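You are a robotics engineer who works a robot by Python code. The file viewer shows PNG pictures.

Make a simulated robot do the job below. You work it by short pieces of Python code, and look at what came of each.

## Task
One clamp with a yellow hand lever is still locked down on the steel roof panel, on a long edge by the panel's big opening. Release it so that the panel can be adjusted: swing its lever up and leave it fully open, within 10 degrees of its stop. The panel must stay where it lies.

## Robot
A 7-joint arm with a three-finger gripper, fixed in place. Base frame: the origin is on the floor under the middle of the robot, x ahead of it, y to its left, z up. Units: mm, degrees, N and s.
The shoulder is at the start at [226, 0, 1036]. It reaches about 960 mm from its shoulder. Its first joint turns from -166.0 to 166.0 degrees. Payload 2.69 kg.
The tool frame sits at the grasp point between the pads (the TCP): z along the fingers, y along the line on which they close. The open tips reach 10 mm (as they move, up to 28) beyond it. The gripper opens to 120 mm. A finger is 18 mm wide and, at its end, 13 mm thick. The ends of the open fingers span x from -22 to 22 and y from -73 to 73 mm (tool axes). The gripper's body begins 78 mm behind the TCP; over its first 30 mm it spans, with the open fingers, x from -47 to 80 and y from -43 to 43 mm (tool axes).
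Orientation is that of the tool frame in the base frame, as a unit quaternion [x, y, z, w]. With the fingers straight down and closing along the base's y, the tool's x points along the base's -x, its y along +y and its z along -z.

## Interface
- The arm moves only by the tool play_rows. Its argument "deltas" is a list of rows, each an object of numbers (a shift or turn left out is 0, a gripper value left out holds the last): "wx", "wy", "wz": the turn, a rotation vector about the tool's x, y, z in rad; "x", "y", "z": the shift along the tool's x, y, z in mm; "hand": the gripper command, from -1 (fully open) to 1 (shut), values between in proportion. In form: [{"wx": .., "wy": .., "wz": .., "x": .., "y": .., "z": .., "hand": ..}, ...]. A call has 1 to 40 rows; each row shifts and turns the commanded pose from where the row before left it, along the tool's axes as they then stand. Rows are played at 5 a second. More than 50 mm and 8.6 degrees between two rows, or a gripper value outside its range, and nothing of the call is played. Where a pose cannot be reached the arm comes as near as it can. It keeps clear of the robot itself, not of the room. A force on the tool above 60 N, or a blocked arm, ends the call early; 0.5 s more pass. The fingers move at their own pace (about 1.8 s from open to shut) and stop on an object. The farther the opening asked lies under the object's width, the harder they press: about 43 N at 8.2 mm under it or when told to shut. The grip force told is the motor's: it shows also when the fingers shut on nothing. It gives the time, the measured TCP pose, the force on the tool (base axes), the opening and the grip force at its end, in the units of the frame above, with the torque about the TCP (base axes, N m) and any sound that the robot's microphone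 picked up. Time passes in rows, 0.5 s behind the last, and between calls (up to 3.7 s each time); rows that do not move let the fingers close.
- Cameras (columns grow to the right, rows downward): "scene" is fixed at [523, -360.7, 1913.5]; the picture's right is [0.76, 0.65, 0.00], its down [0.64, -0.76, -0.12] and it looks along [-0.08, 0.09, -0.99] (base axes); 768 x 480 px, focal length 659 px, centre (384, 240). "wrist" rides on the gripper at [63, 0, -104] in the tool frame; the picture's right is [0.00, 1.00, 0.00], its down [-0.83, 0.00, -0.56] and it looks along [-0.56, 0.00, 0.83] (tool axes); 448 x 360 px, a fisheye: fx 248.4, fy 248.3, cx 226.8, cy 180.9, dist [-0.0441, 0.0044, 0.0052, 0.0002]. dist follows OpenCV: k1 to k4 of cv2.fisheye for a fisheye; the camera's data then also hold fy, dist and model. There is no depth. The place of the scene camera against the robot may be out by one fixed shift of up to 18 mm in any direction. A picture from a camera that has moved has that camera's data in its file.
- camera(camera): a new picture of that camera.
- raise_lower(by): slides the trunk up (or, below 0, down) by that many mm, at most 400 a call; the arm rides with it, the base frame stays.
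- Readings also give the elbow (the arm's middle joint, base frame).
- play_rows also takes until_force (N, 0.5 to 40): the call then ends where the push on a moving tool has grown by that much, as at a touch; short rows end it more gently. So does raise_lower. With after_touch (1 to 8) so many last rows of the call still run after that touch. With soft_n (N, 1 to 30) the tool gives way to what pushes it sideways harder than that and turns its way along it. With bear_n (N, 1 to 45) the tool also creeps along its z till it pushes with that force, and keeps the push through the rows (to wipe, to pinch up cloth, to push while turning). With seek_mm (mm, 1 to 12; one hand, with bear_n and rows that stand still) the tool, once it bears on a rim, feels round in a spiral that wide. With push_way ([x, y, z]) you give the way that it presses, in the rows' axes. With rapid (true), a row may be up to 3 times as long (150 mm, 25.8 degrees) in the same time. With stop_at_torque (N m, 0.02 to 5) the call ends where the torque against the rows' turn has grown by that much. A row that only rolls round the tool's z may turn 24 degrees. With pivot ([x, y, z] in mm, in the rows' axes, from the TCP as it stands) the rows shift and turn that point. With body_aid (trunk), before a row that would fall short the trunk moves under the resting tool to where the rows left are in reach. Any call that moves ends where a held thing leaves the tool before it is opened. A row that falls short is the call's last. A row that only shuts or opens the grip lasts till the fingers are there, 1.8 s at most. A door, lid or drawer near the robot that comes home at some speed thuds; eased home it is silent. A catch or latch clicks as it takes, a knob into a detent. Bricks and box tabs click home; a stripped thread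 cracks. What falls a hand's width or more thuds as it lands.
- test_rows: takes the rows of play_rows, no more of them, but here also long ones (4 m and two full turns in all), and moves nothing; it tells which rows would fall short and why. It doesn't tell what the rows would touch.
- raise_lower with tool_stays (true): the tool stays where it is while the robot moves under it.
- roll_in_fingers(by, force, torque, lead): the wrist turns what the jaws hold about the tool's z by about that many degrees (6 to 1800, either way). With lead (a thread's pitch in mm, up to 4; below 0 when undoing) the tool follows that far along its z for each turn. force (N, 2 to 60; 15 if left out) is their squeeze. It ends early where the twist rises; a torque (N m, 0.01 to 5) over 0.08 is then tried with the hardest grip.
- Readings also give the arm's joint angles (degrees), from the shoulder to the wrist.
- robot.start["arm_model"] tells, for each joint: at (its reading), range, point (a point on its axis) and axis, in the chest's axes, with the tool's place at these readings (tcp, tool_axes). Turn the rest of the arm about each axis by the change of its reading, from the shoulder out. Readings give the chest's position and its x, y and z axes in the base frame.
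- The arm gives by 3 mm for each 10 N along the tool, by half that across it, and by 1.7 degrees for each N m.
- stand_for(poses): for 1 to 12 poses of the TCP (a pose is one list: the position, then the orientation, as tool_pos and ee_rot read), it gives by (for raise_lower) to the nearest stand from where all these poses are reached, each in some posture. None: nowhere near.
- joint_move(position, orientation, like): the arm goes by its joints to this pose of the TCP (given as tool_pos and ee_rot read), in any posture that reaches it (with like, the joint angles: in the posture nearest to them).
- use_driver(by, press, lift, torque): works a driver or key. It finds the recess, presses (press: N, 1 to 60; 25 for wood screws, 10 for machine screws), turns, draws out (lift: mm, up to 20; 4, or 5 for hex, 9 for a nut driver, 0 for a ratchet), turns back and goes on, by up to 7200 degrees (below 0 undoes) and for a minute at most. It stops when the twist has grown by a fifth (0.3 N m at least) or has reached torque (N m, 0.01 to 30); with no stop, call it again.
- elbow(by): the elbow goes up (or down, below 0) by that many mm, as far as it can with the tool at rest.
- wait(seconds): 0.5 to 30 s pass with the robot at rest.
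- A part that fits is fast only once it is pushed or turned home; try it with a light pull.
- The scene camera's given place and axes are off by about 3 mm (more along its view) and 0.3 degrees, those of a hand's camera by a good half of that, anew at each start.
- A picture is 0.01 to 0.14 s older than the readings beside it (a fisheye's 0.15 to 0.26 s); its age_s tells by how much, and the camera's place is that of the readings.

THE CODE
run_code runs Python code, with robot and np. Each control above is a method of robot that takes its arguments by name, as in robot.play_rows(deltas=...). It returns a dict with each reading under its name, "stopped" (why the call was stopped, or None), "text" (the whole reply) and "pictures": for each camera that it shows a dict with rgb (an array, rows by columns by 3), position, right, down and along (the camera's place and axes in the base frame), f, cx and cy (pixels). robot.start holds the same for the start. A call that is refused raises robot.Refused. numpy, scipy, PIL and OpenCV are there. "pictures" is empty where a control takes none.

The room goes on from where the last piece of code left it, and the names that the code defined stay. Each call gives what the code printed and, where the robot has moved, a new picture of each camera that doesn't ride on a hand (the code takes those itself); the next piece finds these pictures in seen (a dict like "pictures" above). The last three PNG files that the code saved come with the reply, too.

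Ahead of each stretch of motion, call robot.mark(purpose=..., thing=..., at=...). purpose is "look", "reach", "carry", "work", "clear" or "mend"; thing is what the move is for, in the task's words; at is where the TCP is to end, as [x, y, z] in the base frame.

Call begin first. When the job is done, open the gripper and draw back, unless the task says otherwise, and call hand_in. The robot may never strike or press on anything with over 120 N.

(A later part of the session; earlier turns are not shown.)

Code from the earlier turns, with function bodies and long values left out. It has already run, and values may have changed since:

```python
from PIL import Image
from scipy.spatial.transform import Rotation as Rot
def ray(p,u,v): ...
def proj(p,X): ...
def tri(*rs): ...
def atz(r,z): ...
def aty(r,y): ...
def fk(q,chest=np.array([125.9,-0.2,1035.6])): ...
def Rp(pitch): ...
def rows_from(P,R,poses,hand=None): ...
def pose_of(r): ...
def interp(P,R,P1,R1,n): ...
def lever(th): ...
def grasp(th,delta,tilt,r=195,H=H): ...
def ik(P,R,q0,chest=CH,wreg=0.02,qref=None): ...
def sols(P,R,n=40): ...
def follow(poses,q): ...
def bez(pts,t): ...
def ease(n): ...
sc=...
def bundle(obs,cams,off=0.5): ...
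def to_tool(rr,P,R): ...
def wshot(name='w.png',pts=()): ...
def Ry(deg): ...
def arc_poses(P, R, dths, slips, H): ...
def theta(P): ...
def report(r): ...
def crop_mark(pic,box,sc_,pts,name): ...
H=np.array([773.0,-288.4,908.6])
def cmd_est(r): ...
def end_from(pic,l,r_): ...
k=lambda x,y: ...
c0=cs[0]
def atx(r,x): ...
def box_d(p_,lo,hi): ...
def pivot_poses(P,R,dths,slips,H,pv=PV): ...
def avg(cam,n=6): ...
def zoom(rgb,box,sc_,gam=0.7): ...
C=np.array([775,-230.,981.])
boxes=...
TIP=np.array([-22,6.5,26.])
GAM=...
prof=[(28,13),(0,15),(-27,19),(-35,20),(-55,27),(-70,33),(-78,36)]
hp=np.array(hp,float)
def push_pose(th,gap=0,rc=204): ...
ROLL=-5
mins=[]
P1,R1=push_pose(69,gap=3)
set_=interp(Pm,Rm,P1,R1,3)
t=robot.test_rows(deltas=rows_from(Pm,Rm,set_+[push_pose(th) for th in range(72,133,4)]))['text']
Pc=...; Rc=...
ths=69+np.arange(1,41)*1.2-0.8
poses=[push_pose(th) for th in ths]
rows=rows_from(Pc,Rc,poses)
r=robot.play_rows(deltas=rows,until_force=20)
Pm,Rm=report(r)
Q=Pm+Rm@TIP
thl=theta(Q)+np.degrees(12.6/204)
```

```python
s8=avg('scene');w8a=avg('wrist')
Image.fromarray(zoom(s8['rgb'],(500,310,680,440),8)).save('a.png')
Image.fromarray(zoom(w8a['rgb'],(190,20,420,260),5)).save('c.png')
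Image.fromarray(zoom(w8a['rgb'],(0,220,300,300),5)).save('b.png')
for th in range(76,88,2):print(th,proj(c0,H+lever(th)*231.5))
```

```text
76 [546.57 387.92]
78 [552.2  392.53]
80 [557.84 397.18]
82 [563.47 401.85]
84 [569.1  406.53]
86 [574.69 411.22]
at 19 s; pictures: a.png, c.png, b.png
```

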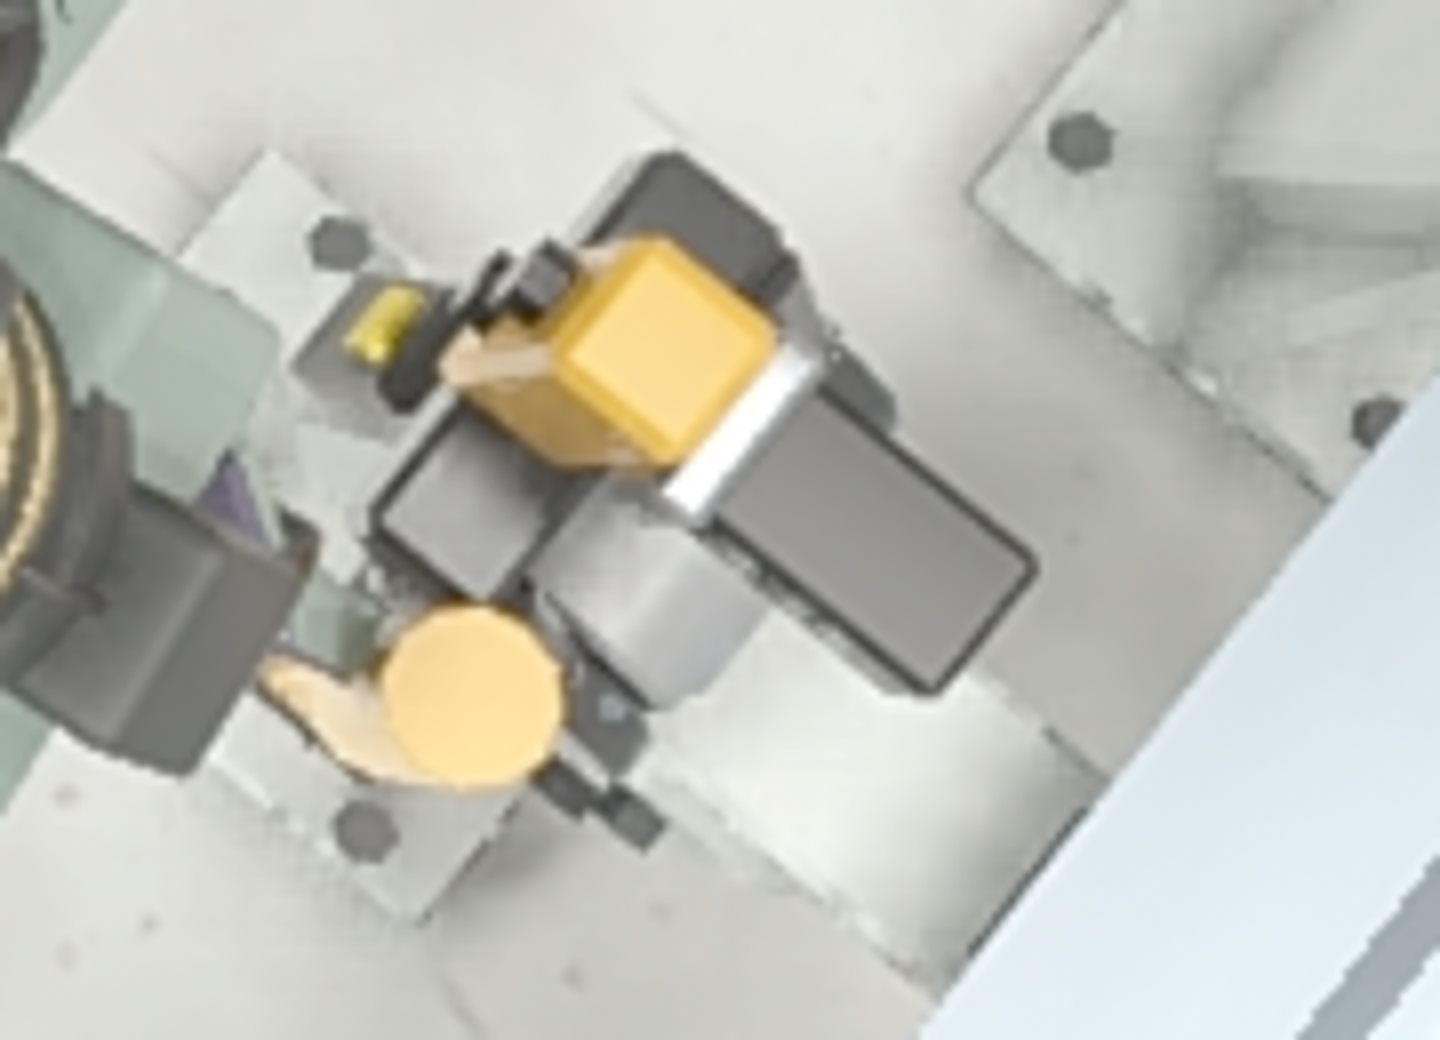

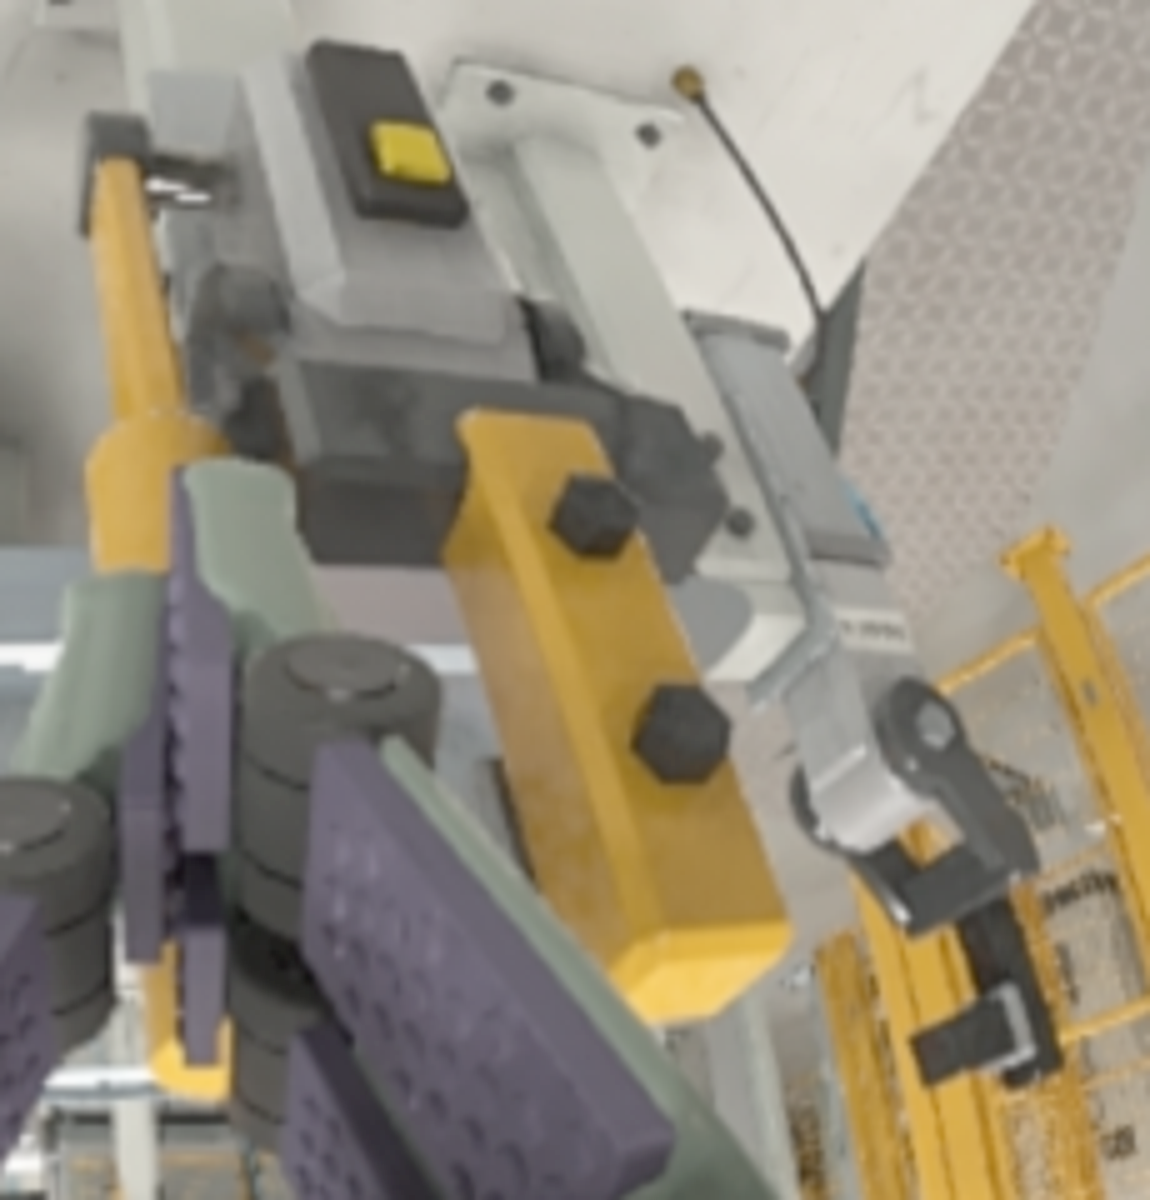

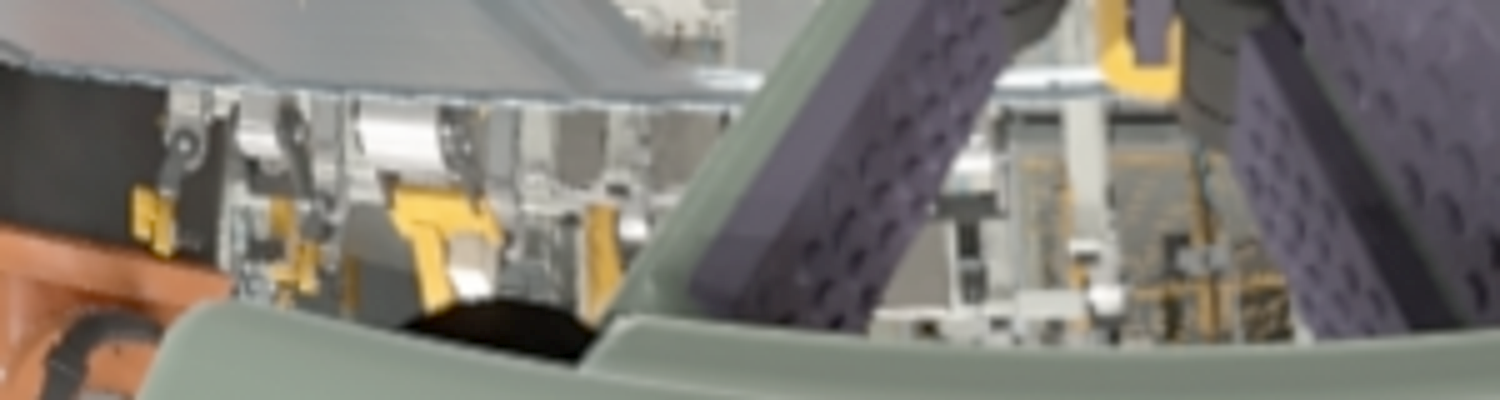

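```python
# outer top corner of the yellow finger (middle of the edge), closed and at each stage, from the scene camera
closed=aty(ray(c0,535+1340/9,330+1125/9),-230.3);print('closed tip',closed)
T8=tri(ray(c0,500+600/8,310+297/8),ray(w8a,190+712/5,20+925/5));print('tip now',T8)
v0=T8[0]-C;print('r',np.hypot(v0[0],v0[2]),np.degrees(np.arctan2(v0[2],v0[0])))
bA=aty(ray(w8a,190+597/5,20+517/5),-230.3);bB=aty(ray(w8a,190+683/5,20+733/5),-230.3);print(bA,bB,np.degrees(np.arctan2(*(bB-bA)[[2,0]])))
for al in range(0,110,5):
    print(al,[proj(c0,C+Ry(-al)@np.array([x,0,54.])).round(1) for x in (90.4,132)],proj(c0,C+Ry(-al)@np.array([164,0,47.])).round(1))
print('bolts at lever 69:',(500+678/8,320+350/8),(500+805/8,320+405/8),'tip now',(500+600/8,310+297/8))
```

```text
closed tip [ 934.77 -230.3  1029.04]
tip now (array([ 714.33, -229.02, 1128.06]), [0.2, 0.2])
r 159.08065463197156 112.41720419554427
[ 713.25 -230.3  1064.03] [ 708.54 -230.3  1103.13] 96.86943192297608
0 [array([644.1, 420.4]), array([669.2, 441.6])] [686.2 456.8]
5 [array([643.3, 418.7]), array([669.8, 440.5])] [688.3 456.7]
10 [array([642. , 416.6]), array([669.6, 438.8])] [689.6 455.8]
15 [array([640.2, 414.1]), array([668.7, 436.5])] [689.9 454.1]
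20 [array([637.8, 411.2]), array([666.9, 433.6])] [689.2 451.7]
25 [array([634.9, 408. ]), array([664.3, 430.1])] [687.6 448.6]
30 [array([631.4, 404.4]), array([661. , 426.1])] [684.9 444.6]
35 [array([627.5, 400.5]), array([656.8, 421.5])] [681.3 440. ]
40 [array([623.1, 396.3]), array([651.9, 416.3])] [676.6 434.6]
45 [array([618.3, 391.8]), array([646.3, 410.8])] [670.9 428.5]
50 [array([613.1, 387.2]), array([640. , 404.8])] [664.3 421.8]
55 [array([607.7, 382.5]), array([633.1, 398.4])] [656.8 414.6]
60 [array([601.9, 377.6]), array([625.7, 391.8])] [648.5 406.8]
65 [array([596. , 372.7]), array([617.8, 385. ])] [639.5 398.8]
70 [array([590. , 367.8]), array([609.6, 378.1])] [629.8 390.4]
75 [array([583.9, 363. ]), array([601.1, 371.2])] [619.8 381.8]
80 [array([577.8, 358.3]), array([592.5, 364.3])] [609.3 373.2]
85 [array([571.7, 353.8]), array([583.8, 357.6])] [598.6 364.7]
90 [array([565.8, 349.4]), array([575.2, 351. ])] [587.9 356.3]
95 [array([560. , 345.3]), array([566.7, 344.7])] [577.2 348.1]
100 [array([554.5, 341.5]), array([558.5, 338.8])] [566.7 340.3]
105 [array([549.2, 337.9]), array([550.6, 333.2])] [556.5 332.9]
bolts at lever 69: (584.75, 363.75) (600.625, 370.625) tip now (575.0, 347.125)
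at 19 s; pictures: none, as the robot has not moved
```

```python
ths=80.0+np.arange(1,25)*0.45
poses=[push_pose(th) for th in ths]
rows=rows_from(Pm,Rm,poses)
print(rows[0])
robot.mark(purpose='work',thing='yellow hand lever of the clamp',at=[float(v) for v in push_pose(82)[0]])
r=robot.play_rows(deltas=rows,until_force=32);print(r['text'])
Pm,Rm=report(r);Q=Pm+Rm@TIP;thl=theta(Q)+np.degrees(12.6/204);print('tip',Q,'lever about',thl)
s9=avg('scene')
Image.fromarray(zoom(s9['rgb'],(500,310,680,440),8)).save('a.png')
```

```text
{'x': -3.8713877538180363, 'y': 1.4278418198780647, 'z': -1.1656056374615231, 'wx': 0.0025400293573701444, 'wy': -0.007510525423425066, 'wz': -0.003879808565976282}
time_s: 20.9
tool_pos: [693.4, -304.1, 1117.2]
ee_rot: [-0.06, 0.959, 0.063, 0.269]
contact_force: [-4.7, 0.9, 1.4]
torque: [0.06, -0.02, 0.12]
width: 0.0
grip_force: 34.9
joint angles: [-8.5, 122.2, 78.0, 89.3, 89.7, 106.3, 93.3]
elbow: [526.5, 8.9, 1231.2]
joints allow a turn about the tool's z of: [70.0, -260.0]
trunk travel left (down, up): [-612.0, 1.0]
chest position: [125.5, -0.2, 1034.5]
chest axes: [[1.0, 0.0, 0.0005], [0.0, 1.0, 0.0001], [-0.0005, -0.0001, 1.0]]
stopped in row 9: the force on the tool changed by as much as was asked; the commanded pose now lies on the row's line, as far along as the tool got
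theta 69.1 r 223.3 y -304.1 pitch -59.0  F tang -3.9 rad 3.0 y 0.9 z axis [ 0.51  0.15 -0.85]
tip [ 724.31 -291.93 1107.27] lever about 79.7683275669937
at 21 s; pictures: scene, a.png
```

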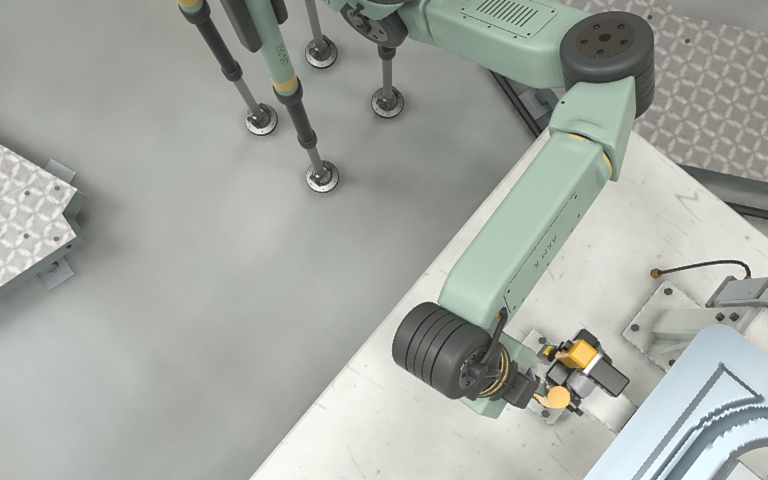

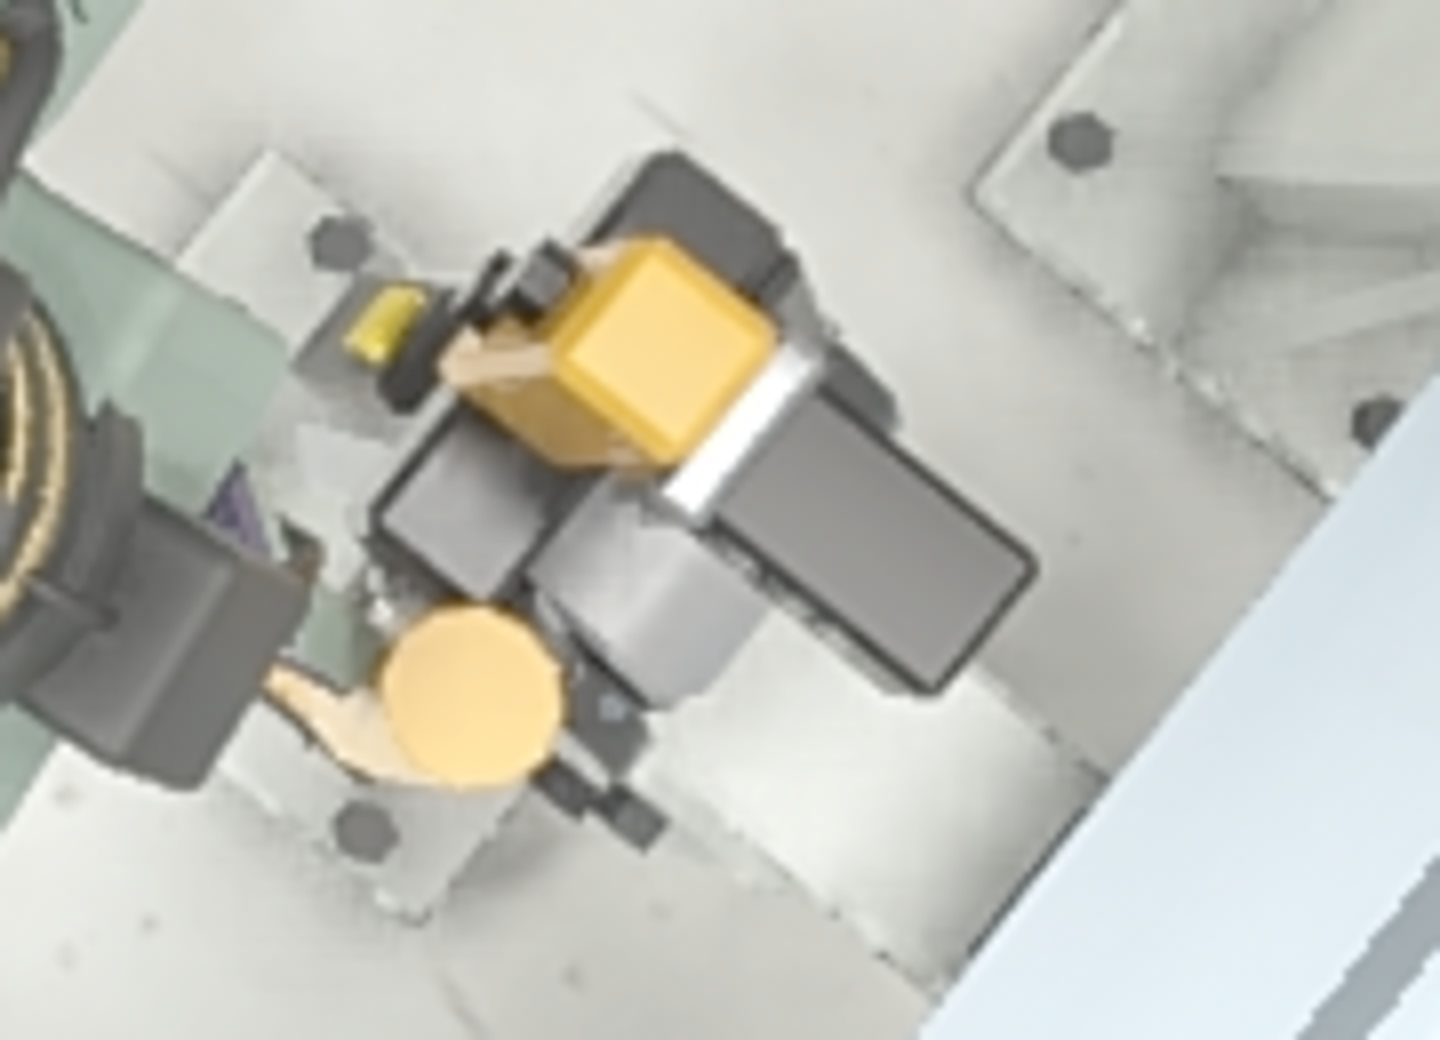

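```python
P1=np.array([535,-325,1105.])
ts=ease(9)
poses=[(Pm+(P1-Pm)*t,Rm) for t in ts]
hand=[1,0.8,0.5,0.25,0,-0.25,-0.5,-0.75,-1]
rows=rows_from(Pm,Rm,poses,hand)+[dict(hand=-1.0)]
t=robot.test_rows(deltas=rows)['text'];print(t)
if 'every row' in t:
    robot.mark(purpose='clear',thing='yellow hand lever of the clamp',at=[float(v) for v in P1])
    r=robot.play_rows(deltas=rows);print(r['text'])
    s10=avg('scene');w10=wshot()
    Image.fromarray(zoom(s10['rgb'],(500,310,680,440),8)).save('a.png')
    dif=np.abs(s10['rgb'].astype(float)-sc.astype(float)).mean(2)
    Image.fromarray(np.clip(dif*4,0,255).astype(np.uint8)).save('d.png')
```

```text
every row is in reach
time_s: 23.2
tool_pos: [537.2, -321.2, 1108.7]
ee_rot: [-0.058, 0.96, 0.061, 0.269]
contact_force: [-0.7, -0.6, -0.1]
torque: [-0.02, 0.0, 0.0]
width: 119.6
grip_force: 0.1
joint angles: [-3.3, 123.9, 70.3, 106.3, 79.4, 114.5, 69.4]
elbow: [520.9, -17.8, 1247.4]
joints allow a turn about the tool's z of: [100.0, -240.0]
trunk travel left (down, up): [-612.0, 1.0]
chest position: [125.7, -0.5, 1034.1]
chest axes: [[1.0, 0.0, 0.0001], [0.0, 1.0, -0.0001], [-0.0001, 0.0001, 1.0]]
at 23 s; pictures: scene, w.png, a.png, d.png
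```

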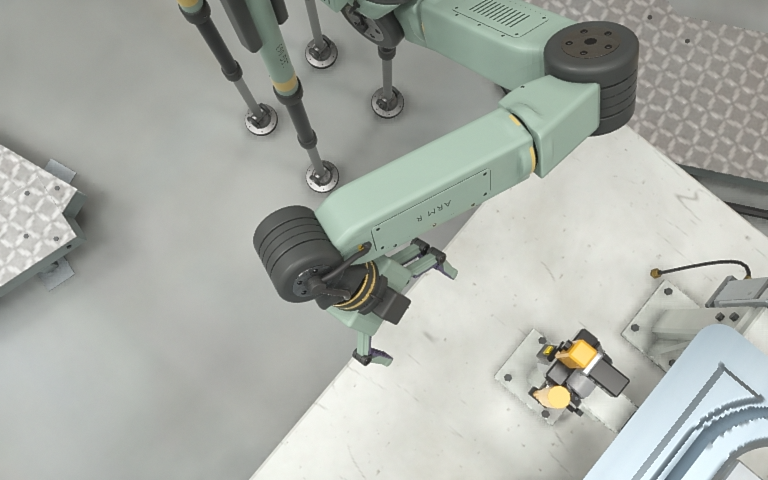

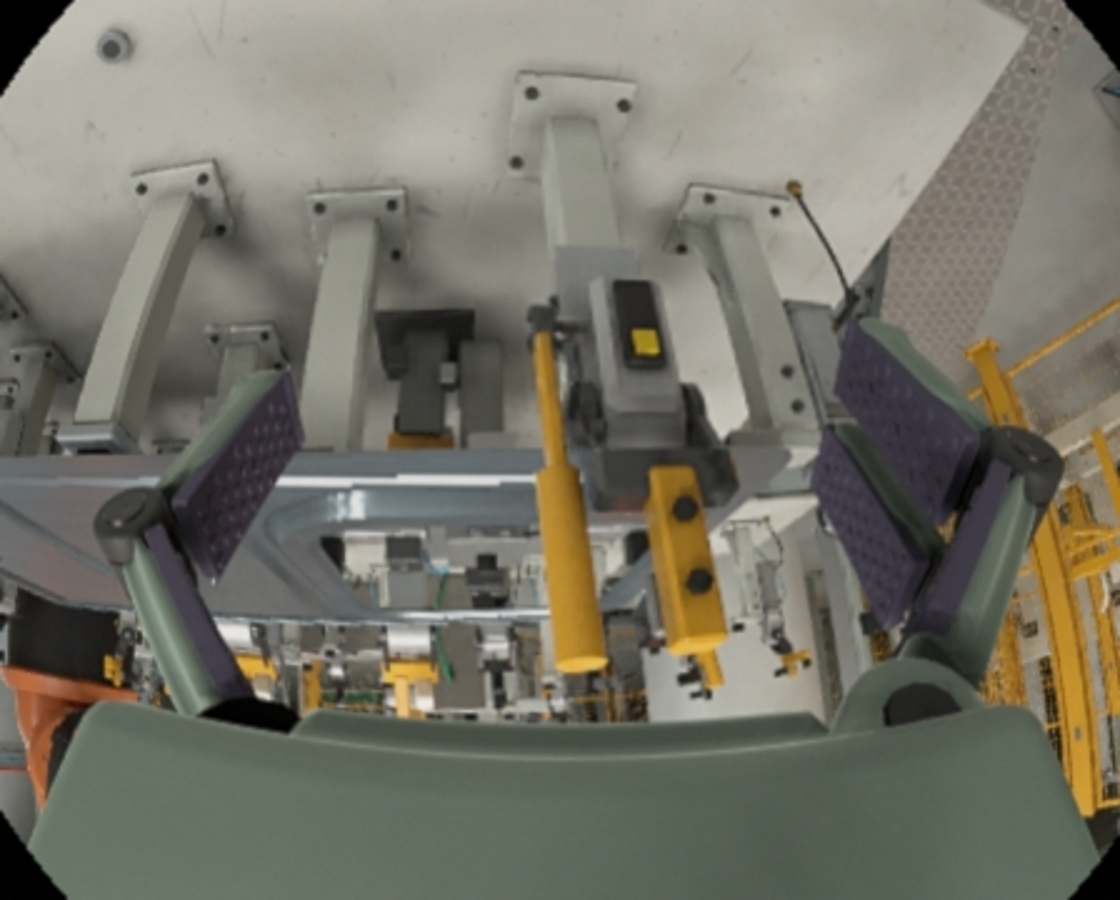

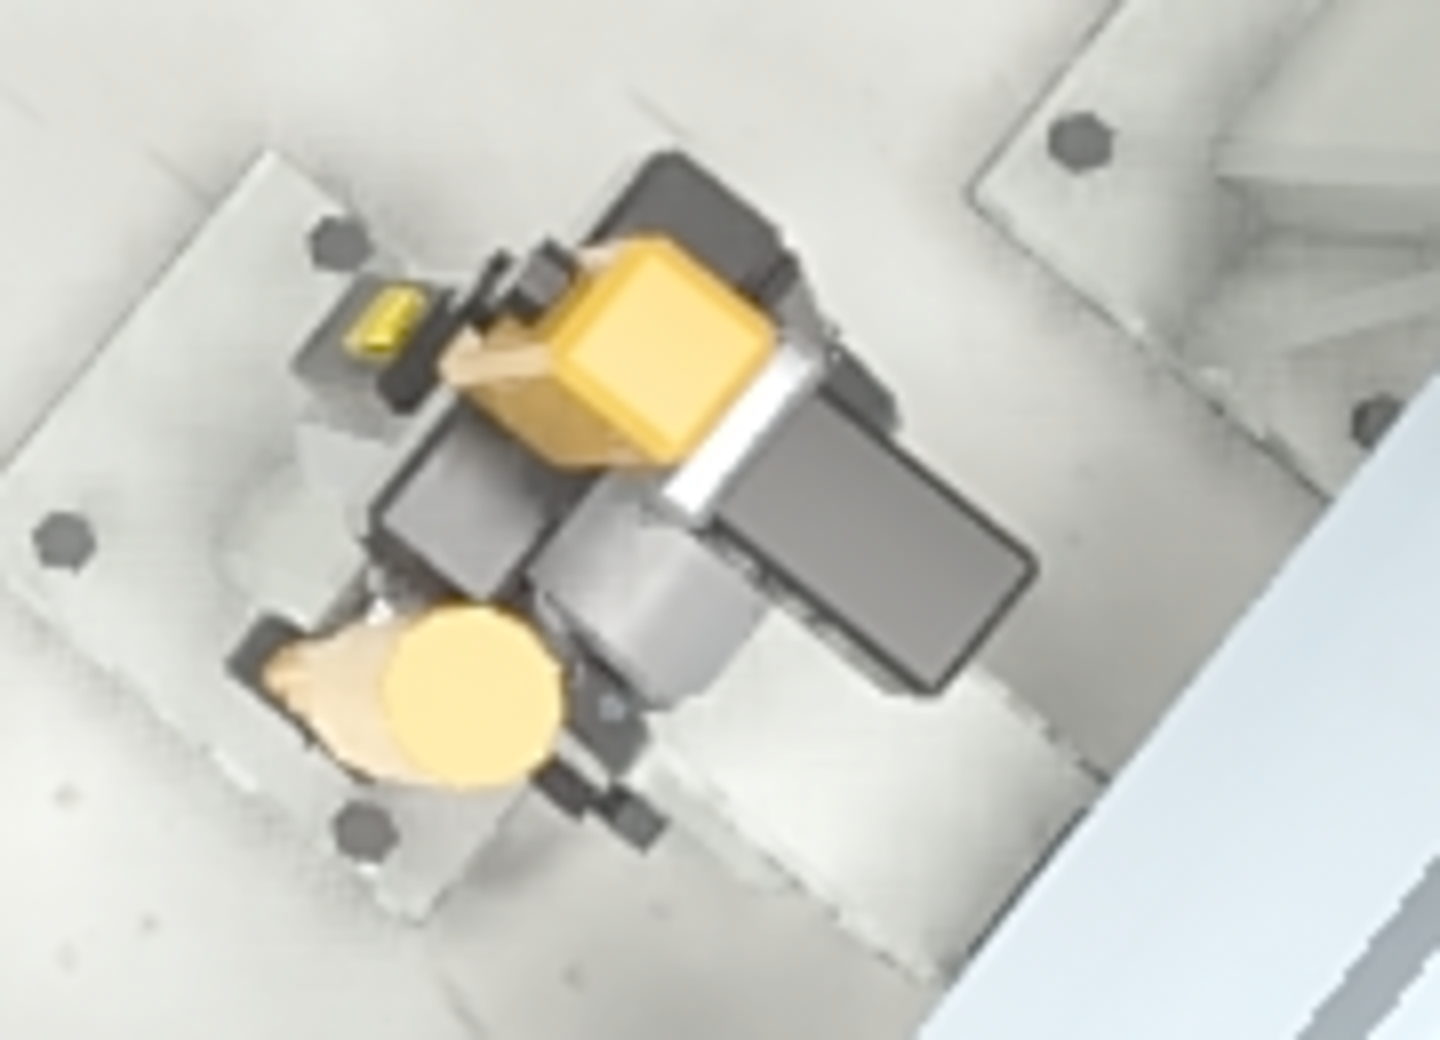

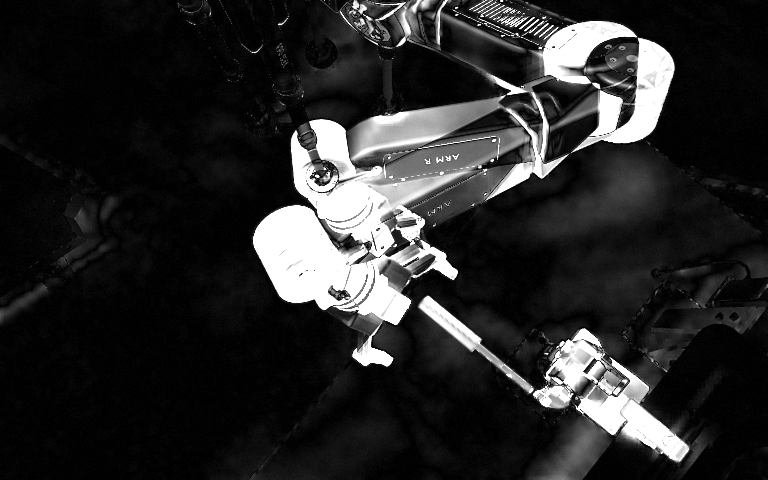

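Request:
hand_in()

```text
Handed in.
```

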